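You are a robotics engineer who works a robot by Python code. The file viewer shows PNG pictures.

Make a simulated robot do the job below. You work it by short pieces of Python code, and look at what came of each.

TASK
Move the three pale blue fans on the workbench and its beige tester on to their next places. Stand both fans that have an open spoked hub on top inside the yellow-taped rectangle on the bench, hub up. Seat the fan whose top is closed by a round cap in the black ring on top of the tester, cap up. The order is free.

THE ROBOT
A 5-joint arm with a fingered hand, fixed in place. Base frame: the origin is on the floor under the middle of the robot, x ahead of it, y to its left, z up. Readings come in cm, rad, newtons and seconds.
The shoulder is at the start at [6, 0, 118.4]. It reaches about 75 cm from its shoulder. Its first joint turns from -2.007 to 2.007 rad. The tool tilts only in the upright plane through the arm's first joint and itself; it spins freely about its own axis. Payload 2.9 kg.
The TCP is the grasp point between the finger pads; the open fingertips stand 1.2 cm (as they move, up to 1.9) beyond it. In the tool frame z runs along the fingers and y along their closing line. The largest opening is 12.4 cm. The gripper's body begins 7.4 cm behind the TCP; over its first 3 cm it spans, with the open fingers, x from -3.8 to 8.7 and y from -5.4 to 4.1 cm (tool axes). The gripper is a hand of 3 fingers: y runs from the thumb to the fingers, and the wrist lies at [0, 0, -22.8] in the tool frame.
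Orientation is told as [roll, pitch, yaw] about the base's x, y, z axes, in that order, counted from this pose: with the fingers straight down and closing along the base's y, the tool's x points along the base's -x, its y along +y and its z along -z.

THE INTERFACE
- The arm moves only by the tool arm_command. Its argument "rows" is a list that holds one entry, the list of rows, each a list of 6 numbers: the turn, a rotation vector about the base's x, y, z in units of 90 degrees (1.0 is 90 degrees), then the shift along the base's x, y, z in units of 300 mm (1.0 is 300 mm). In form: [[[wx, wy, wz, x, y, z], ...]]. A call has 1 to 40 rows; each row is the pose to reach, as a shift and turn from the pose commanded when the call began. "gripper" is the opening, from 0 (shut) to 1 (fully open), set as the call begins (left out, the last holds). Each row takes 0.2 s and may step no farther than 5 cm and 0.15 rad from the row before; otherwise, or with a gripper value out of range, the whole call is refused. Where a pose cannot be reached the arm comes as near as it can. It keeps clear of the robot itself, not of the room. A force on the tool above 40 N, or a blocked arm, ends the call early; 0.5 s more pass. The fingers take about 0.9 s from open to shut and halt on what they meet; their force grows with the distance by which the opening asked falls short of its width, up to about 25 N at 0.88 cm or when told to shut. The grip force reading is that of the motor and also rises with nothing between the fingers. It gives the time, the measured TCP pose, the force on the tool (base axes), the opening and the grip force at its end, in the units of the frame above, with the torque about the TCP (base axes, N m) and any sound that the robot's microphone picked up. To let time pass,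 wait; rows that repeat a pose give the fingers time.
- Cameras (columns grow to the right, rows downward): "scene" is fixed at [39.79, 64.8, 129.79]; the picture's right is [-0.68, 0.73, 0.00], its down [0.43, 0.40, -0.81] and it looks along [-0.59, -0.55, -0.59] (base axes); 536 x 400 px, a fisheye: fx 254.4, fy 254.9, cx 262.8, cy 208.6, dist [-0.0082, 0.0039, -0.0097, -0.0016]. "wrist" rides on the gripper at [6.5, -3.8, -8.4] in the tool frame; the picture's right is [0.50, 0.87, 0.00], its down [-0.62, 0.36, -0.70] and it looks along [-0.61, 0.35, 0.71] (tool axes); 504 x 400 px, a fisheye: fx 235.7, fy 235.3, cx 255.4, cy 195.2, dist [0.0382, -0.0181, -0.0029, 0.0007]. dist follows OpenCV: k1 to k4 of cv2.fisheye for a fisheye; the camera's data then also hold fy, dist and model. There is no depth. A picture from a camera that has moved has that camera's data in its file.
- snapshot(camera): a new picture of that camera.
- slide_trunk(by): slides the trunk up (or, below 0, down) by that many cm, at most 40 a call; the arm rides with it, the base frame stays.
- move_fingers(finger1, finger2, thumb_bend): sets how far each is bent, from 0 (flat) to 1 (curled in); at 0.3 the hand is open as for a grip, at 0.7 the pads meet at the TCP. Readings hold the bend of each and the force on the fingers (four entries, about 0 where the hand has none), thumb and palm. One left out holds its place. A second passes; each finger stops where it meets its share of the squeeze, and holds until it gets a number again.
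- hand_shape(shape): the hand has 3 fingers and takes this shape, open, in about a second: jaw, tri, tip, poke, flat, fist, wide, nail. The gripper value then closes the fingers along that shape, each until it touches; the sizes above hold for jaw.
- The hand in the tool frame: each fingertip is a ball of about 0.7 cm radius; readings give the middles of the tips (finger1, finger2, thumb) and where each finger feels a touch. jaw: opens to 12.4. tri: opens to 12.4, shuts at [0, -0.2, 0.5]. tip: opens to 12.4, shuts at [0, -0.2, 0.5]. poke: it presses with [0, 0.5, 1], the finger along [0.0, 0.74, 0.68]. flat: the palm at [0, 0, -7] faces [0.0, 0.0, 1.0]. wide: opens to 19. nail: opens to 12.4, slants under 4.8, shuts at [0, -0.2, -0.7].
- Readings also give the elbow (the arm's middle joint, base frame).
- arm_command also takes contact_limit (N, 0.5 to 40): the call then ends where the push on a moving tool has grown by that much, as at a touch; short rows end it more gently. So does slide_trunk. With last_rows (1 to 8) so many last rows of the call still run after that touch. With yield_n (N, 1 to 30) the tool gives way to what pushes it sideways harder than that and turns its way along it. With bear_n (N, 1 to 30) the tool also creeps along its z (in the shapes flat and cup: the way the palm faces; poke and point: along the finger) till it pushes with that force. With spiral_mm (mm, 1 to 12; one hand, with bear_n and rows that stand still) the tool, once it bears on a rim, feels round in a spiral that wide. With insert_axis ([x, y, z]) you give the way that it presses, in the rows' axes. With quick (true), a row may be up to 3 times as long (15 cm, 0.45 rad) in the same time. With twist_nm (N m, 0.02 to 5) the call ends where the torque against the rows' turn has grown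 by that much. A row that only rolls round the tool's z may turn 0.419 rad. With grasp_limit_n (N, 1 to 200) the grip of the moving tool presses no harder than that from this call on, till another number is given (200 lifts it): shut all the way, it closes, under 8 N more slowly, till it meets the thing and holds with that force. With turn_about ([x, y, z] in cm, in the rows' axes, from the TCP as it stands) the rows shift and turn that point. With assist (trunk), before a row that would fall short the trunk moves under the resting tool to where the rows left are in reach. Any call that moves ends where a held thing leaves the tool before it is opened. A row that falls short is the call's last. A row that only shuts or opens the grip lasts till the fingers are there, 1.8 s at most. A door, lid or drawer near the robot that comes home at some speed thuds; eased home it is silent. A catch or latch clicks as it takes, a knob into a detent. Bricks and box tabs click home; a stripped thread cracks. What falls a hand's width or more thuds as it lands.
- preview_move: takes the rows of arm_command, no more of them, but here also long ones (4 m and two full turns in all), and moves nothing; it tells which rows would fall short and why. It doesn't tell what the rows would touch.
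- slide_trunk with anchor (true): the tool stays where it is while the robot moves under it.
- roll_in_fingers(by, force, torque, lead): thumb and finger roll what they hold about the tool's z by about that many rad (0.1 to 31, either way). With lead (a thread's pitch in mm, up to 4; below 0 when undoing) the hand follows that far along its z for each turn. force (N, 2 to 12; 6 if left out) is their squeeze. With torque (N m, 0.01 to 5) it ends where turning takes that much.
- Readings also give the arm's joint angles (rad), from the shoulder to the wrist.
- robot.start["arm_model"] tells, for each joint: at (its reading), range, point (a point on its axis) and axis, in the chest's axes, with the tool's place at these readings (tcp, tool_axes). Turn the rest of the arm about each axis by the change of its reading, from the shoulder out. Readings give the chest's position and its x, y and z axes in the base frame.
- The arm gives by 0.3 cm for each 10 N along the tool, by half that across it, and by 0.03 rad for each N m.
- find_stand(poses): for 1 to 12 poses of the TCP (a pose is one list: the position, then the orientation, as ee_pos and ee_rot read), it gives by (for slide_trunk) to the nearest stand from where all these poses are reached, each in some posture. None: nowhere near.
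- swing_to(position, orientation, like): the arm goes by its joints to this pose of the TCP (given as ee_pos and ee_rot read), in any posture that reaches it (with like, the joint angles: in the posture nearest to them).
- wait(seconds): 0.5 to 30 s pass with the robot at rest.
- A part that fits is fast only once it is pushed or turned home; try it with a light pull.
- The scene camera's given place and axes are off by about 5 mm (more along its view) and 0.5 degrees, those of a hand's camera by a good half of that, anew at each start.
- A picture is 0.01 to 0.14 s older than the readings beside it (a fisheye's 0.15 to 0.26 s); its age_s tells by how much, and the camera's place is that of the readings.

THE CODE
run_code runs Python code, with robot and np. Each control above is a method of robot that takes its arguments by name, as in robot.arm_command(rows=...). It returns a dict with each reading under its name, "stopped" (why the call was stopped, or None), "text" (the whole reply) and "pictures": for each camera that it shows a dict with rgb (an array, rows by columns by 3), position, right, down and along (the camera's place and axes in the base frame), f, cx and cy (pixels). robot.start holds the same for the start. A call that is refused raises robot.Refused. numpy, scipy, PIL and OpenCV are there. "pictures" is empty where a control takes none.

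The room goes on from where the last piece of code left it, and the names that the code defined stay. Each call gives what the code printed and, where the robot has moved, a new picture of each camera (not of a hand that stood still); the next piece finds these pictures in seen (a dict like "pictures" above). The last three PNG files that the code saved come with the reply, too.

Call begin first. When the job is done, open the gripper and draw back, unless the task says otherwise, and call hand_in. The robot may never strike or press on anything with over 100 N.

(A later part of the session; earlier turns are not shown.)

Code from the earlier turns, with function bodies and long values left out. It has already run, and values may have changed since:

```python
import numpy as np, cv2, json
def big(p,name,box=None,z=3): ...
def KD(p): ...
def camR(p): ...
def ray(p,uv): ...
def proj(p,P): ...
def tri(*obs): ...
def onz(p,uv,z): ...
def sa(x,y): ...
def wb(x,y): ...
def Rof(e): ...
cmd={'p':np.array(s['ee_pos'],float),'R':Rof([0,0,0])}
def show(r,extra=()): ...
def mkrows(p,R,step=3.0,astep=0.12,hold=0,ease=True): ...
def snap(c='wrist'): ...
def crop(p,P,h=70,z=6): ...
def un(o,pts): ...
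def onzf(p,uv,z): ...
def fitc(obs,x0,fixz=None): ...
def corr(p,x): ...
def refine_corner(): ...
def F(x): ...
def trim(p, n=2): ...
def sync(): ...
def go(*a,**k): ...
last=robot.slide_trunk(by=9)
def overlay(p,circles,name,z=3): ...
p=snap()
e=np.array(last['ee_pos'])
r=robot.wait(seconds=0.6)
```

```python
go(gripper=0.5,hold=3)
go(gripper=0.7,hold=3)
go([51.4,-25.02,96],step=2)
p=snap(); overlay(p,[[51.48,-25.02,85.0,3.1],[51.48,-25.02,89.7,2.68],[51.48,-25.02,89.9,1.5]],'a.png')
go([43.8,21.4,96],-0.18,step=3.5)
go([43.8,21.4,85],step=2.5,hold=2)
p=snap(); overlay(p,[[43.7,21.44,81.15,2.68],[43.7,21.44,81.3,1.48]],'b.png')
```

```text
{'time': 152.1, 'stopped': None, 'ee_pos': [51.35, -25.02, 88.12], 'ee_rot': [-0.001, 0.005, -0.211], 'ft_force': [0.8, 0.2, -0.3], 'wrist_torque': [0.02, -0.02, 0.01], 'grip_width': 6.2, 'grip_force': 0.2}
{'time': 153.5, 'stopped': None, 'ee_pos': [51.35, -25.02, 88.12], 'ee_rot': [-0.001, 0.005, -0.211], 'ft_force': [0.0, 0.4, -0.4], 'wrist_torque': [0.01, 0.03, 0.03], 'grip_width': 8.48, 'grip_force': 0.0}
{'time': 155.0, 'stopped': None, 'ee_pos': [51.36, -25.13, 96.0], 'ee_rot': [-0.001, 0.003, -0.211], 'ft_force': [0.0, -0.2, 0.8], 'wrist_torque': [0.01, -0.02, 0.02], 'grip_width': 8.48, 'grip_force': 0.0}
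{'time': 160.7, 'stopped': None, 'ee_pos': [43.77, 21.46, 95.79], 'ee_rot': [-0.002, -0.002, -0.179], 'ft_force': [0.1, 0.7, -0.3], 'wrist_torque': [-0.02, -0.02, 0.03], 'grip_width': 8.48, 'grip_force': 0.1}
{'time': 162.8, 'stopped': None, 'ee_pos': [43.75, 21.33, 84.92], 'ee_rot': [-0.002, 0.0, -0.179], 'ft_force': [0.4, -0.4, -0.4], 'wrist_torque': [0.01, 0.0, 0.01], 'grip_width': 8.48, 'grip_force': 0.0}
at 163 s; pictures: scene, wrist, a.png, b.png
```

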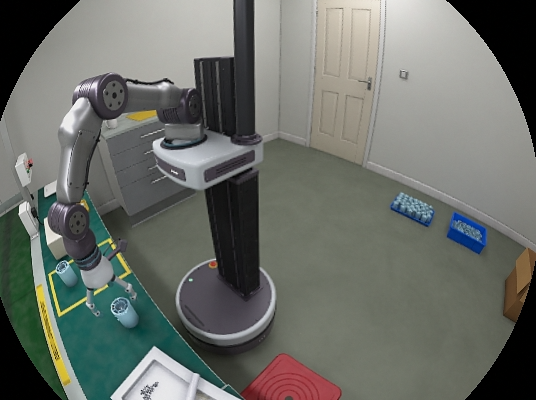

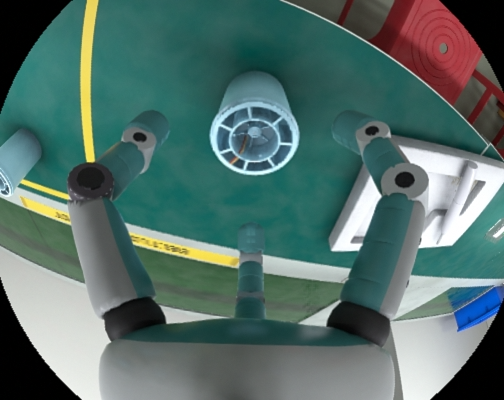

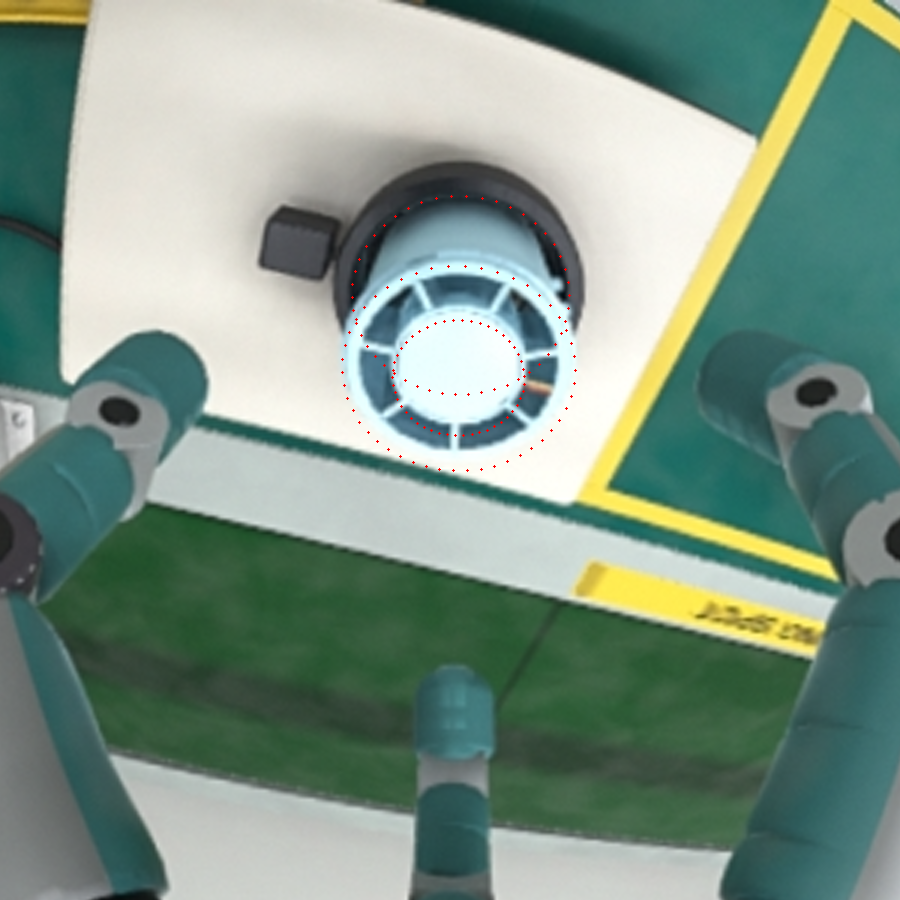

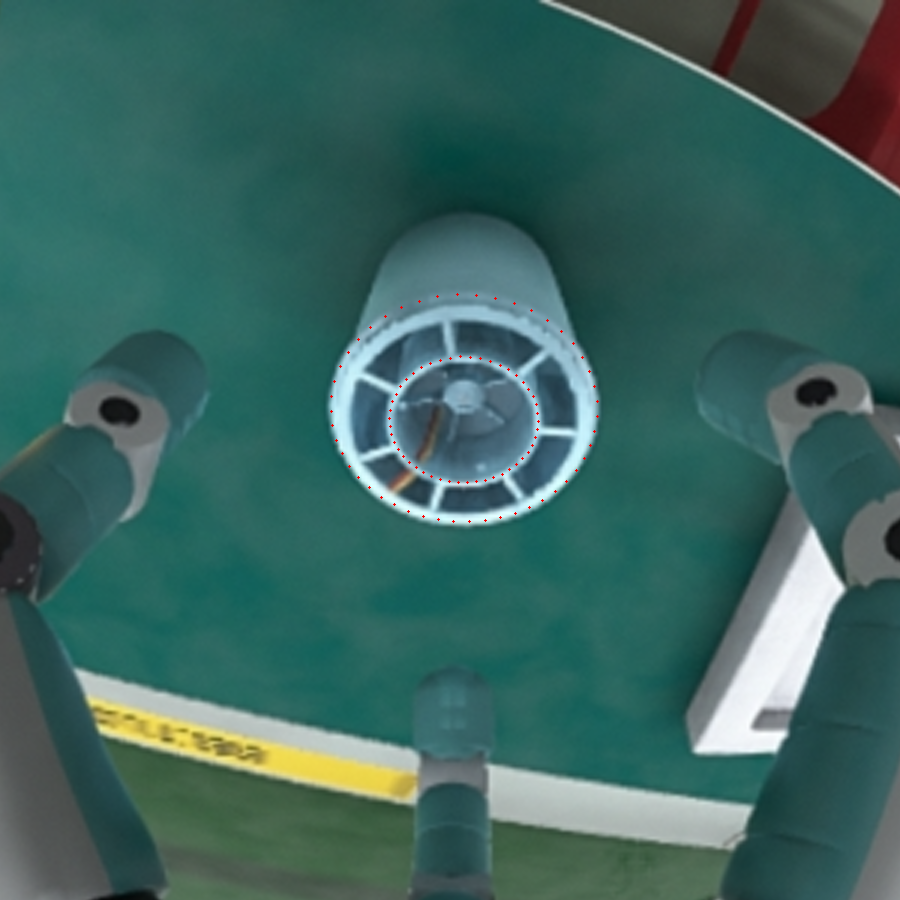

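```python
go([43.8,21.48,79.55],step=1,contact_limit=4)
go(gripper=0.55,hold=2)
r=go(gripper=0.0,hold=8,grasp_limit_n=7); print(r['text'])
go([43.8,21.48,82],step=0.8)
go([43.8,21.48,88],step=2,hold=3,quiet=True); print(last['text'])
```

```text
{'time': 166.1, 'stopped': None, 'ee_pos': [43.87, 21.51, 79.46], 'ee_rot': [-0.002, 0.0, -0.179], 'ft_force': [1.0, 0.6, -0.1], 'wrist_torque': [-0.02, -0.03, 0.0], 'grip_width': 8.48, 'grip_force': 0.0}
{'time': 167.5, 'stopped': None, 'ee_pos': [43.87, 21.51, 79.48], 'ee_rot': [-0.002, -0.002, -0.179], 'ft_force': [0.2, 0.5, -0.5], 'wrist_torque': [0.0, 0.03, 0.02], 'grip_width': 6.82, 'grip_force': 0.0}
{'time': 170.4, 'stopped': None, 'ee_pos': [43.88, 21.51, 79.47], 'ee_rot': [-0.002, 0.0, -0.179], 'ft_force': [0.4, -0.3, -0.7], 'wrist_torque': [-0.01, 0.0, 0.01], 'grip_width': 4.71, 'grip_force': 7.4}
time: 170.4
ee_pos: [43.88, 21.51, 79.47]
ee_rot: [-0.002, 0.0, -0.179]
ft_force: [0.4, -0.3, -0.7]
mean force: [0.11, 0.0, 0.14]
wrist_torque: [-0.01, 0.0, 0.01]
grip_width: 4.71
grip_force: 7.4
shape: jaw
bend: [0.54, 0.55, 0.55]
finger forces: [6.2, 5.5, 0.1, 0.1, 6.4, 0.1]
fingertips: [[2.69, 1.56, 0.51], [-2.62, 1.47, 0.5], [0.0, -2.9, 0.52]]
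touch: [[2.26, 1.4, 0.56], [-2.08, 1.33, 0.4], [0.02, -2.54, 0.51]]
joint angles: [-0.513, 1.281, 0.0, 1.333, 0.0, 0.525, -0.878]
elbow: [31.29, 14.26, 120.3]
joints allow a turn about the tool's z of: [3.84, -2.094]
trunk travel left (down, up): [-69.1, 29.9]
chest position: [0.13, 0.33, 115.02]
chest axes: [[1.0, 0.0, -0.001], [0.0, 1.0, -0.0022], [0.001, 0.0022, 1.0]]
{'time': 171.9, 'stopped': None, 'ee_pos': [43.93, 21.49, 81.88], 'ee_rot': [0.0, -0.002, -0.179], 'ft_force': [-0.8, 0.4, -0.9], 'wrist_torque': [0.0, -0.05, -0.03], 'grip_width': 4.71, 'grip_force': 7.0}
time: 173.6
ee_pos: [43.89, 21.43, 87.93]
ee_rot: [-0.002, -0.002, -0.179]
ft_force: [0.9, 0.1, 0.1]
mean force: [0.06, 0.11, 0.0]
wrist_torque: [-0.02, 0.01, -0.02]
grip_width: 4.71
grip_force: 7.2
shape: jaw
bend: [0.54, 0.55, 0.55]
finger forces: [6.1, 5.6, 0.1, 0.0, 6.3, 0.0]
fingertips: [[2.69, 1.56, 0.51], [-2.62, 1.47, 0.5], [0.0, -2.9, 0.52]]
touch: [[2.27, 1.41, 0.44], [-2.14, 1.32, 0.4], [-0.04, -2.48, 0.47]]
joint angles: [-0.511, 1.044, 0.0, 1.45, 0.0, 0.646, -0.88]
elbow: [29.67, 13.3, 126.88]
joints allow a turn about the tool's z of: [3.84, -2.094]
trunk travel left (down, up): [-69.1, 29.9]
chest position: [0.13, 0.32, 115.02]
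chest axes: [[1.0, 0.0, -0.0009], [0.0, 1.0, -0.0021], [0.0009, 0.0021, 1.0]]
at 174 s; pictures: scene, wrist
```

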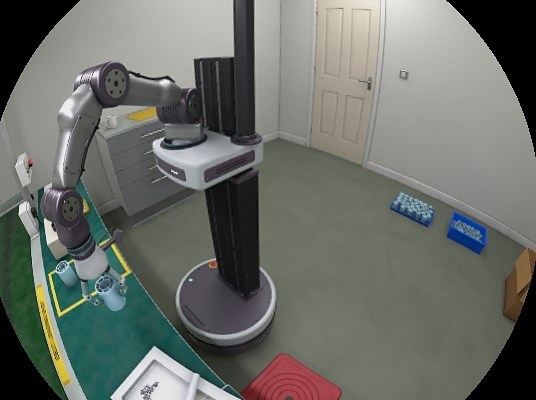

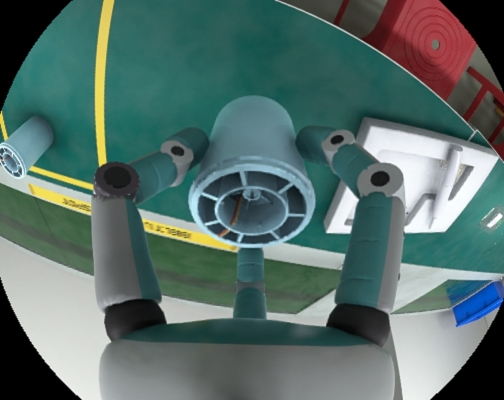

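```python
go([44.0,-3.8,88],step=2.5)
go([44.0,-3.8,83],step=2)
go([44.0,-3.8,80.5],step=1.0,contact_limit=3)
if not last['stopped']:
    r=go([44.0,-3.8,79.0],step=0.1,ease=False,contact_limit=2.5)
r=robot.wait(seconds=0.6); print(r['text'])
```

```text
{'time': 177.5, 'stopped': None, 'ee_pos': [44.15, -3.84, 87.93], 'ee_rot': [-0.002, -0.002, -0.179], 'ft_force': [0.5, 0.6, -1.0], 'wrist_torque': [0.06, 0.01, 0.0], 'grip_width': 4.64, 'grip_force': 7.0}
{'time': 179.0, 'stopped': None, 'ee_pos': [44.16, -3.87, 82.9], 'ee_rot': [-0.002, -0.002, -0.179], 'ft_force': [-0.2, -0.1, -0.8], 'wrist_torque': [-0.02, 0.01, -0.01], 'grip_width': 4.62, 'grip_force': 6.9}
{'time': 180.7, 'stopped': None, 'ee_pos': [44.12, -3.88, 80.39], 'ee_rot': [-0.002, -0.002, -0.179], 'ft_force': [0.0, -0.7, 0.0], 'wrist_torque': [0.0, 0.01, 0.02], 'grip_width': 4.62, 'grip_force': 6.6}
time: 183.8
ee_pos: [44.14, -3.9, 79.33]
ee_rot: [-0.002, 0.0, -0.179]
ft_force: [-0.3, 0.5, 0.8]
wrist_torque: [-0.01, 0.0, -0.01]
grip_width: 4.63
grip_force: 6.7
shape: jaw
bend: [0.55, 0.55, 0.55]
finger forces: [6.6, 5.4, 0.0, 0.0, 6.1, 0.0]
fingertips: [[2.69, 1.5, 0.49], [-2.62, 1.47, 0.5], [0.0, -2.9, 0.52]]
touch: [[2.34, 1.39, 0.53], [-2.27, 1.19, 0.49], [-0.04, -2.62, 0.56]]
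joint angles: [0.103, 1.185, 0.0, 1.663, 0.0, 0.291, -1.496]
elbow: [34.13, -2.87, 122.77]
joints allow a turn about the tool's z of: [4.363, -1.396]
trunk travel left (down, up): [-69.1, 29.9]
chest position: [0.06, 0.2, 115.03]
chest axes: [[1.0, 0.0, -0.0011], [0.0, 1.0, -0.0009], [0.0011, 0.0009, 1.0]]
stopped in row 13: the force on the tool changed by as much as was asked; the commanded pose now lies on the row's line, as far along as the tool got
{'time': 183.8, 'stopped': "stopped in row 13: the force on the tool changed by as much as was asked; the commanded pose now lies on the row's line, as far along as the tool got", 'ee_pos': [44.14, -3.9, 79.33], 'ee_rot': [-0.002, 0.0, -0.179], 'ft_force': [-0.3, 0.5, 0.8], 'wrist_torque': [-0.01, 0.0, -0.01], 'grip_width': 4.63, 'grip_force': 6.7}
time: 184.4
ee_pos: [44.14, -3.9, 79.33]
ee_rot: [-0.002, -0.002, -0.179]
ft_force: [-1.0, 0.3, -1.5]
mean force: [0.51, 0.03, -0.15]
wrist_torque: [0.01, 0.02, 0.0]
grip_width: 4.63
grip_force: 7.4
shape: jaw
bend: [0.55, 0.55, 0.55]
finger forces: [6.7, 5.7, 0.1, 0.0, 6.2, 0.0]
fingertips: [[2.69, 1.5, 0.49], [-2.62, 1.47, 0.5], [0.0, -2.9, 0.52]]
touch: [[2.32, 1.42, 0.54], [-2.17, 1.34, 0.5], [0.03, -2.43, 0.48]]
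joint angles: [0.103, 1.185, 0.0, 1.663, 0.0, 0.291, -1.496]
elbow: [34.13, -2.87, 122.77]
trunk travel left (down, up): [-69.1, 29.9]
chest position: [0.06, 0.2, 115.03]
chest axes: [[1.0, 0.0, -0.0011], [0.0, 1.0, -0.0009], [0.0011, 0.0009, 1.0]]
at 184 s; pictures: scene, wrist
```

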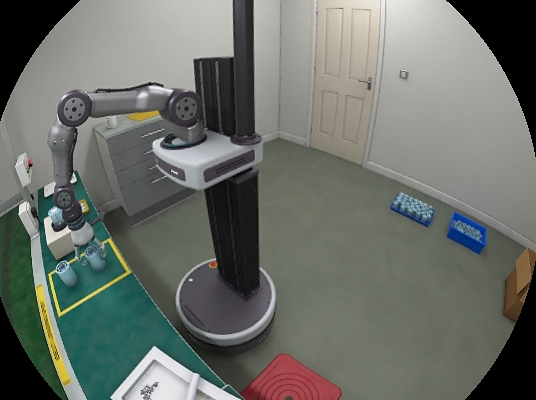

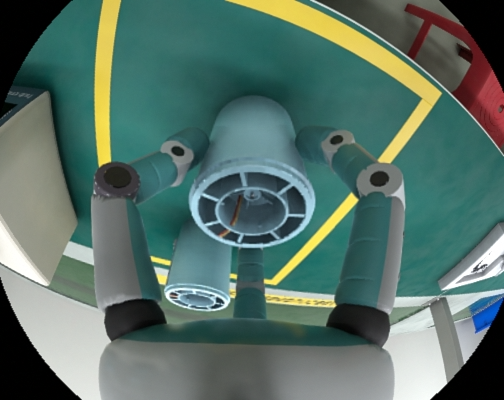

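```python
go(gripper=0.5,hold=3)
go(gripper=0.7,hold=3)
go([44.1,-3.9,90],step=1.5)
go([46,-10,104],0,gripper=1.0,grasp_limit_n=200)
F1=snap(); big(F1,'a.png',(60,0,420,240),4)
go([31.95,8.28,111.5],0)
robot.wait(seconds=2)
F2=snap(); SF=snap('scene')
big(SF,'b.png',(0,140,220,400),5); big(F2,'c.png',(0,0,340,220),4)
```

```text
{'time': 185.9, 'stopped': None, 'ee_pos': [44.14, -3.9, 79.33], 'ee_rot': [-0.002, -0.002, -0.179], 'ft_force': [0.4, 0.6, -0.1], 'wrist_torque': [-0.03, -0.06, 0.02], 'grip_width': 6.21, 'grip_force': 0.1}
{'time': 187.3, 'stopped': None, 'ee_pos': [44.14, -3.9, 79.33], 'ee_rot': [-0.002, -0.002, -0.179], 'ft_force': [0.4, -0.1, -0.2], 'wrist_torque': [-0.02, -0.01, 0.01], 'grip_width': 8.34, 'grip_force': 0.0}
{'time': 190.0, 'stopped': None, 'ee_pos': [44.0, -3.81, 89.99], 'ee_rot': [-0.002, -0.002, -0.179], 'ft_force': [0.4, 1.1, 0.5], 'wrist_torque': [-0.01, 0.01, -0.01], 'grip_width': 8.34, 'grip_force': 0.0}
{'time': 192.5, 'stopped': None, 'ee_pos': [45.9, -9.92, 104.02], 'ee_rot': [-0.003, -0.004, 0.002], 'ft_force': [0.3, 0.0, -0.6], 'wrist_torque': [-0.03, 0.0, 0.01], 'grip_width': 12.36, 'grip_force': 0.1}
{'time': 196.9, 'stopped': None, 'ee_pos': [31.98, 8.35, 111.56], 'ee_rot': [-0.001, -0.003, 0.002], 'ft_force': [0.0, 0.6, -0.6], 'wrist_torque': [-0.02, 0.01, 0.01], 'grip_width': 12.36, 'grip_force': 0.1}
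at 200 s; pictures: scene, wrist, a.png, b.png, c.png
```

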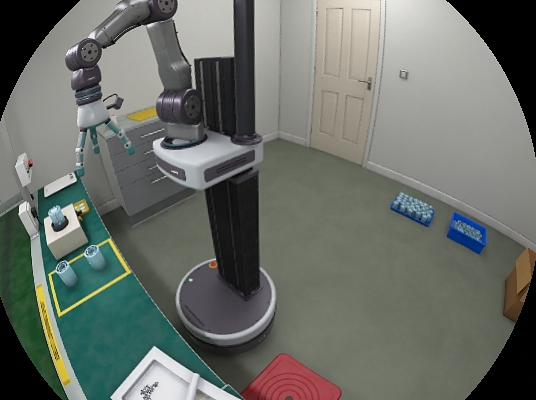

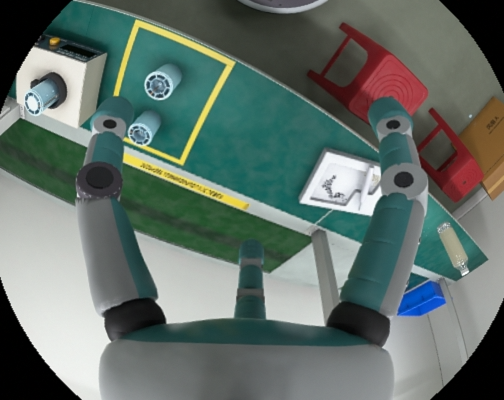

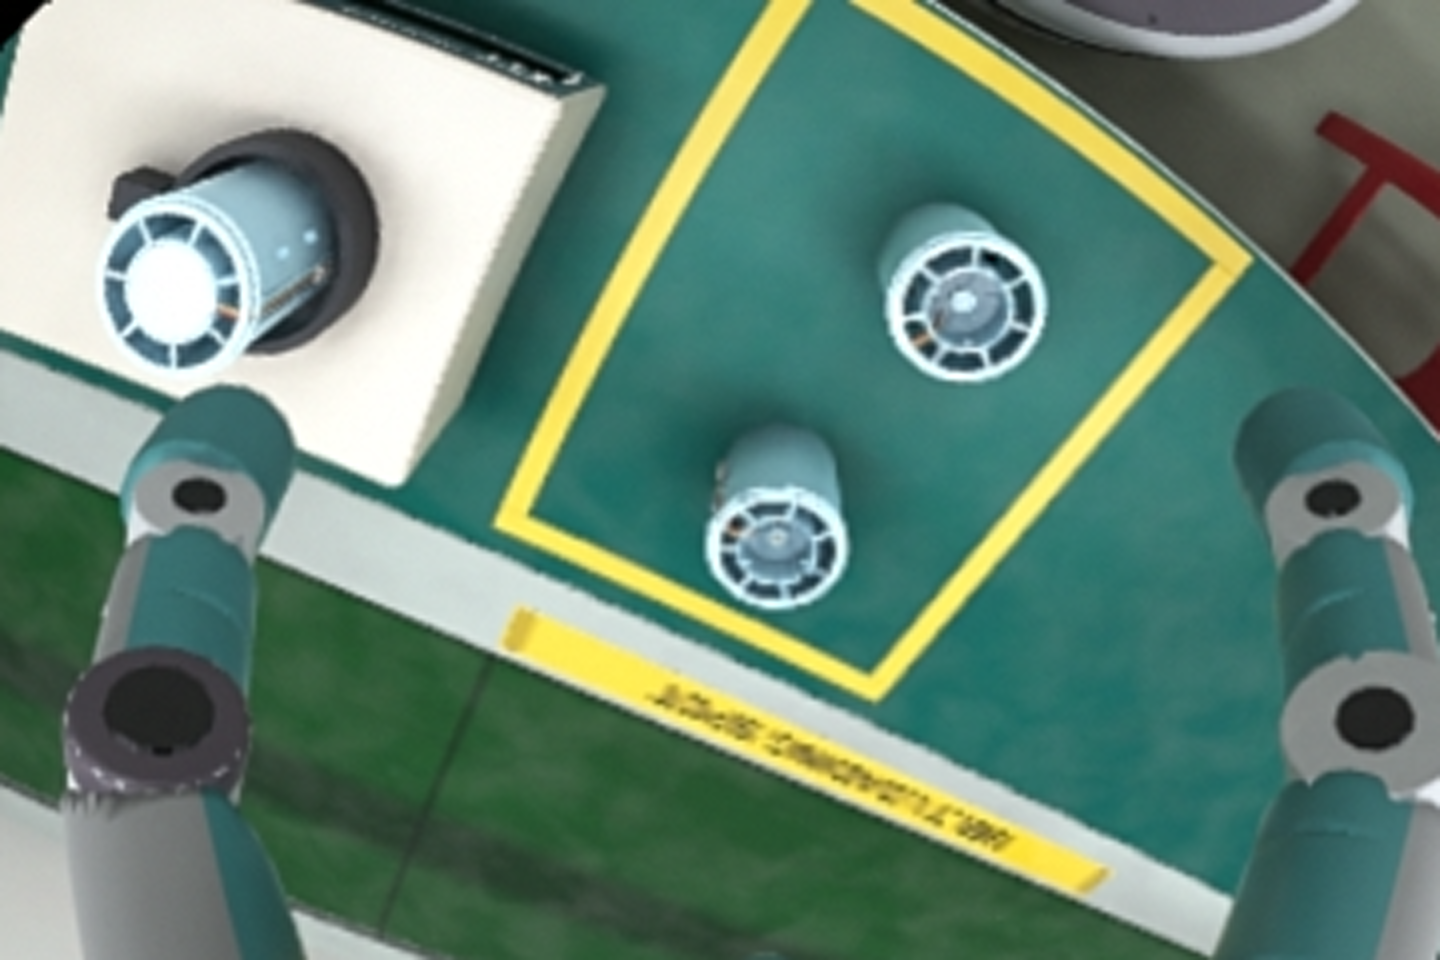

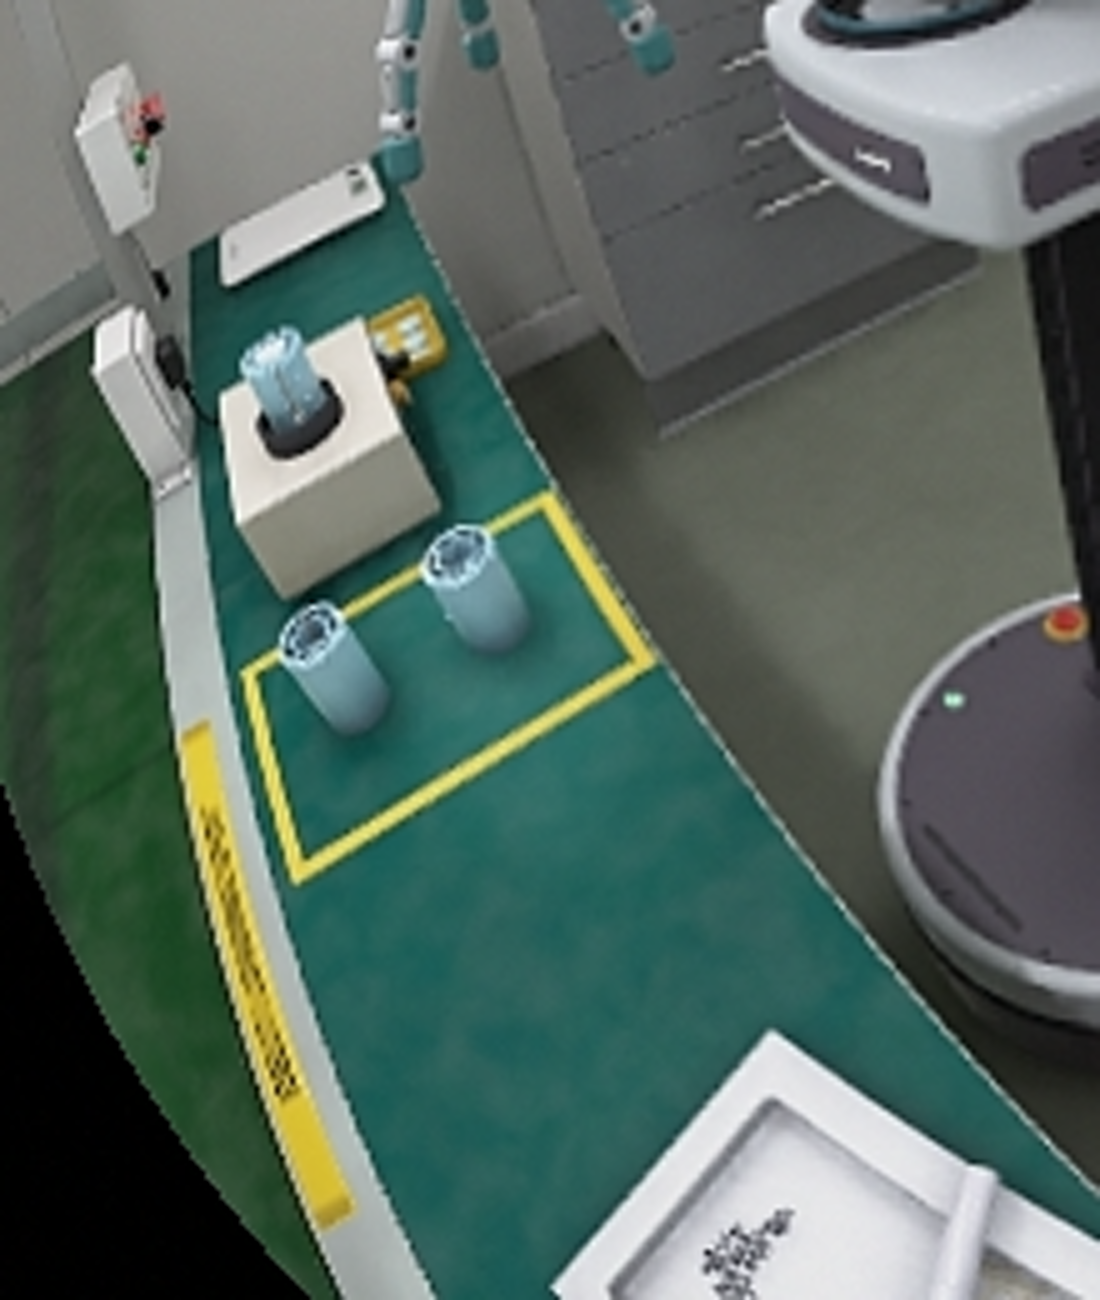

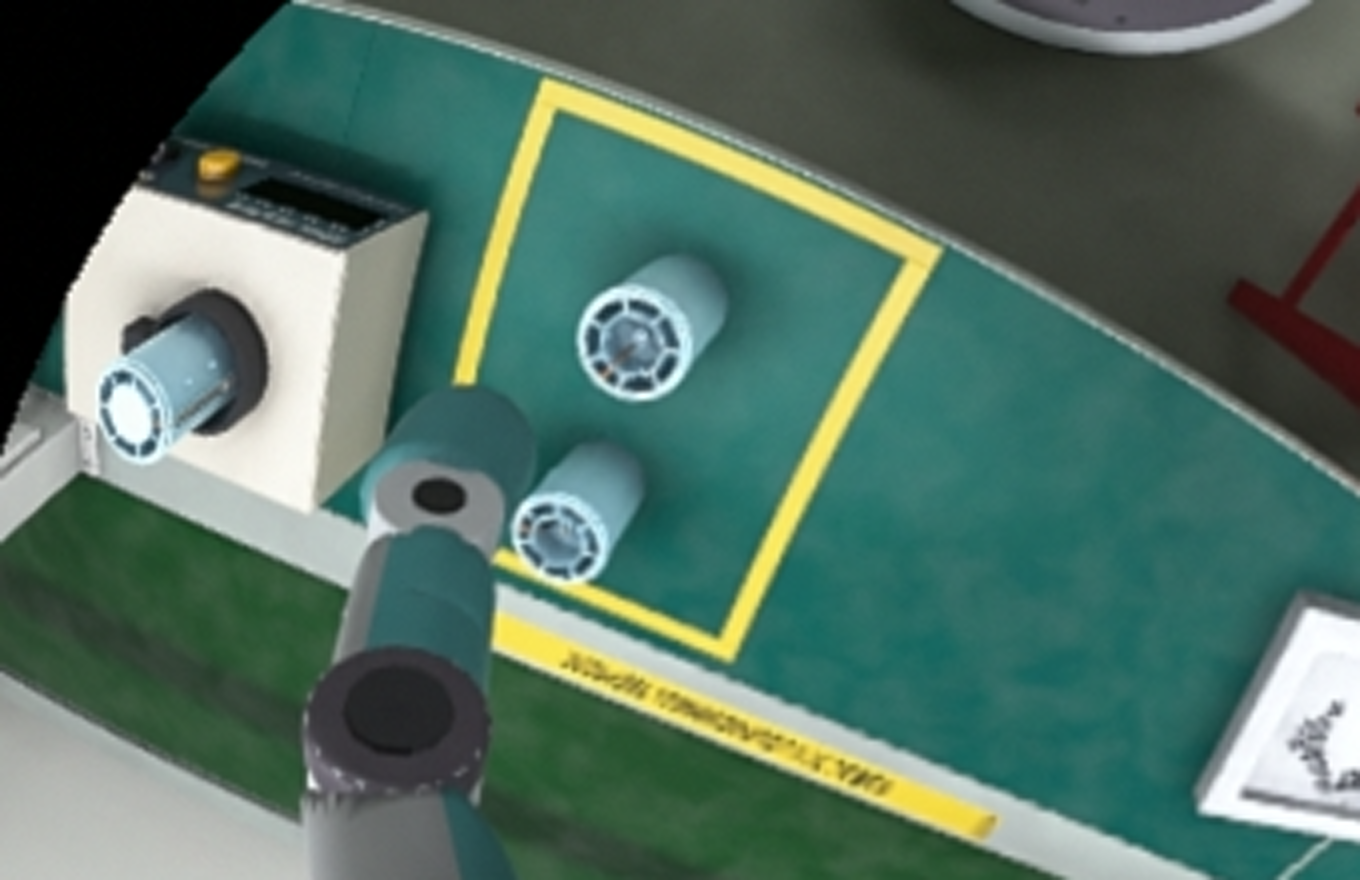

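Request:
hand_in()

```text
Handed in.
```

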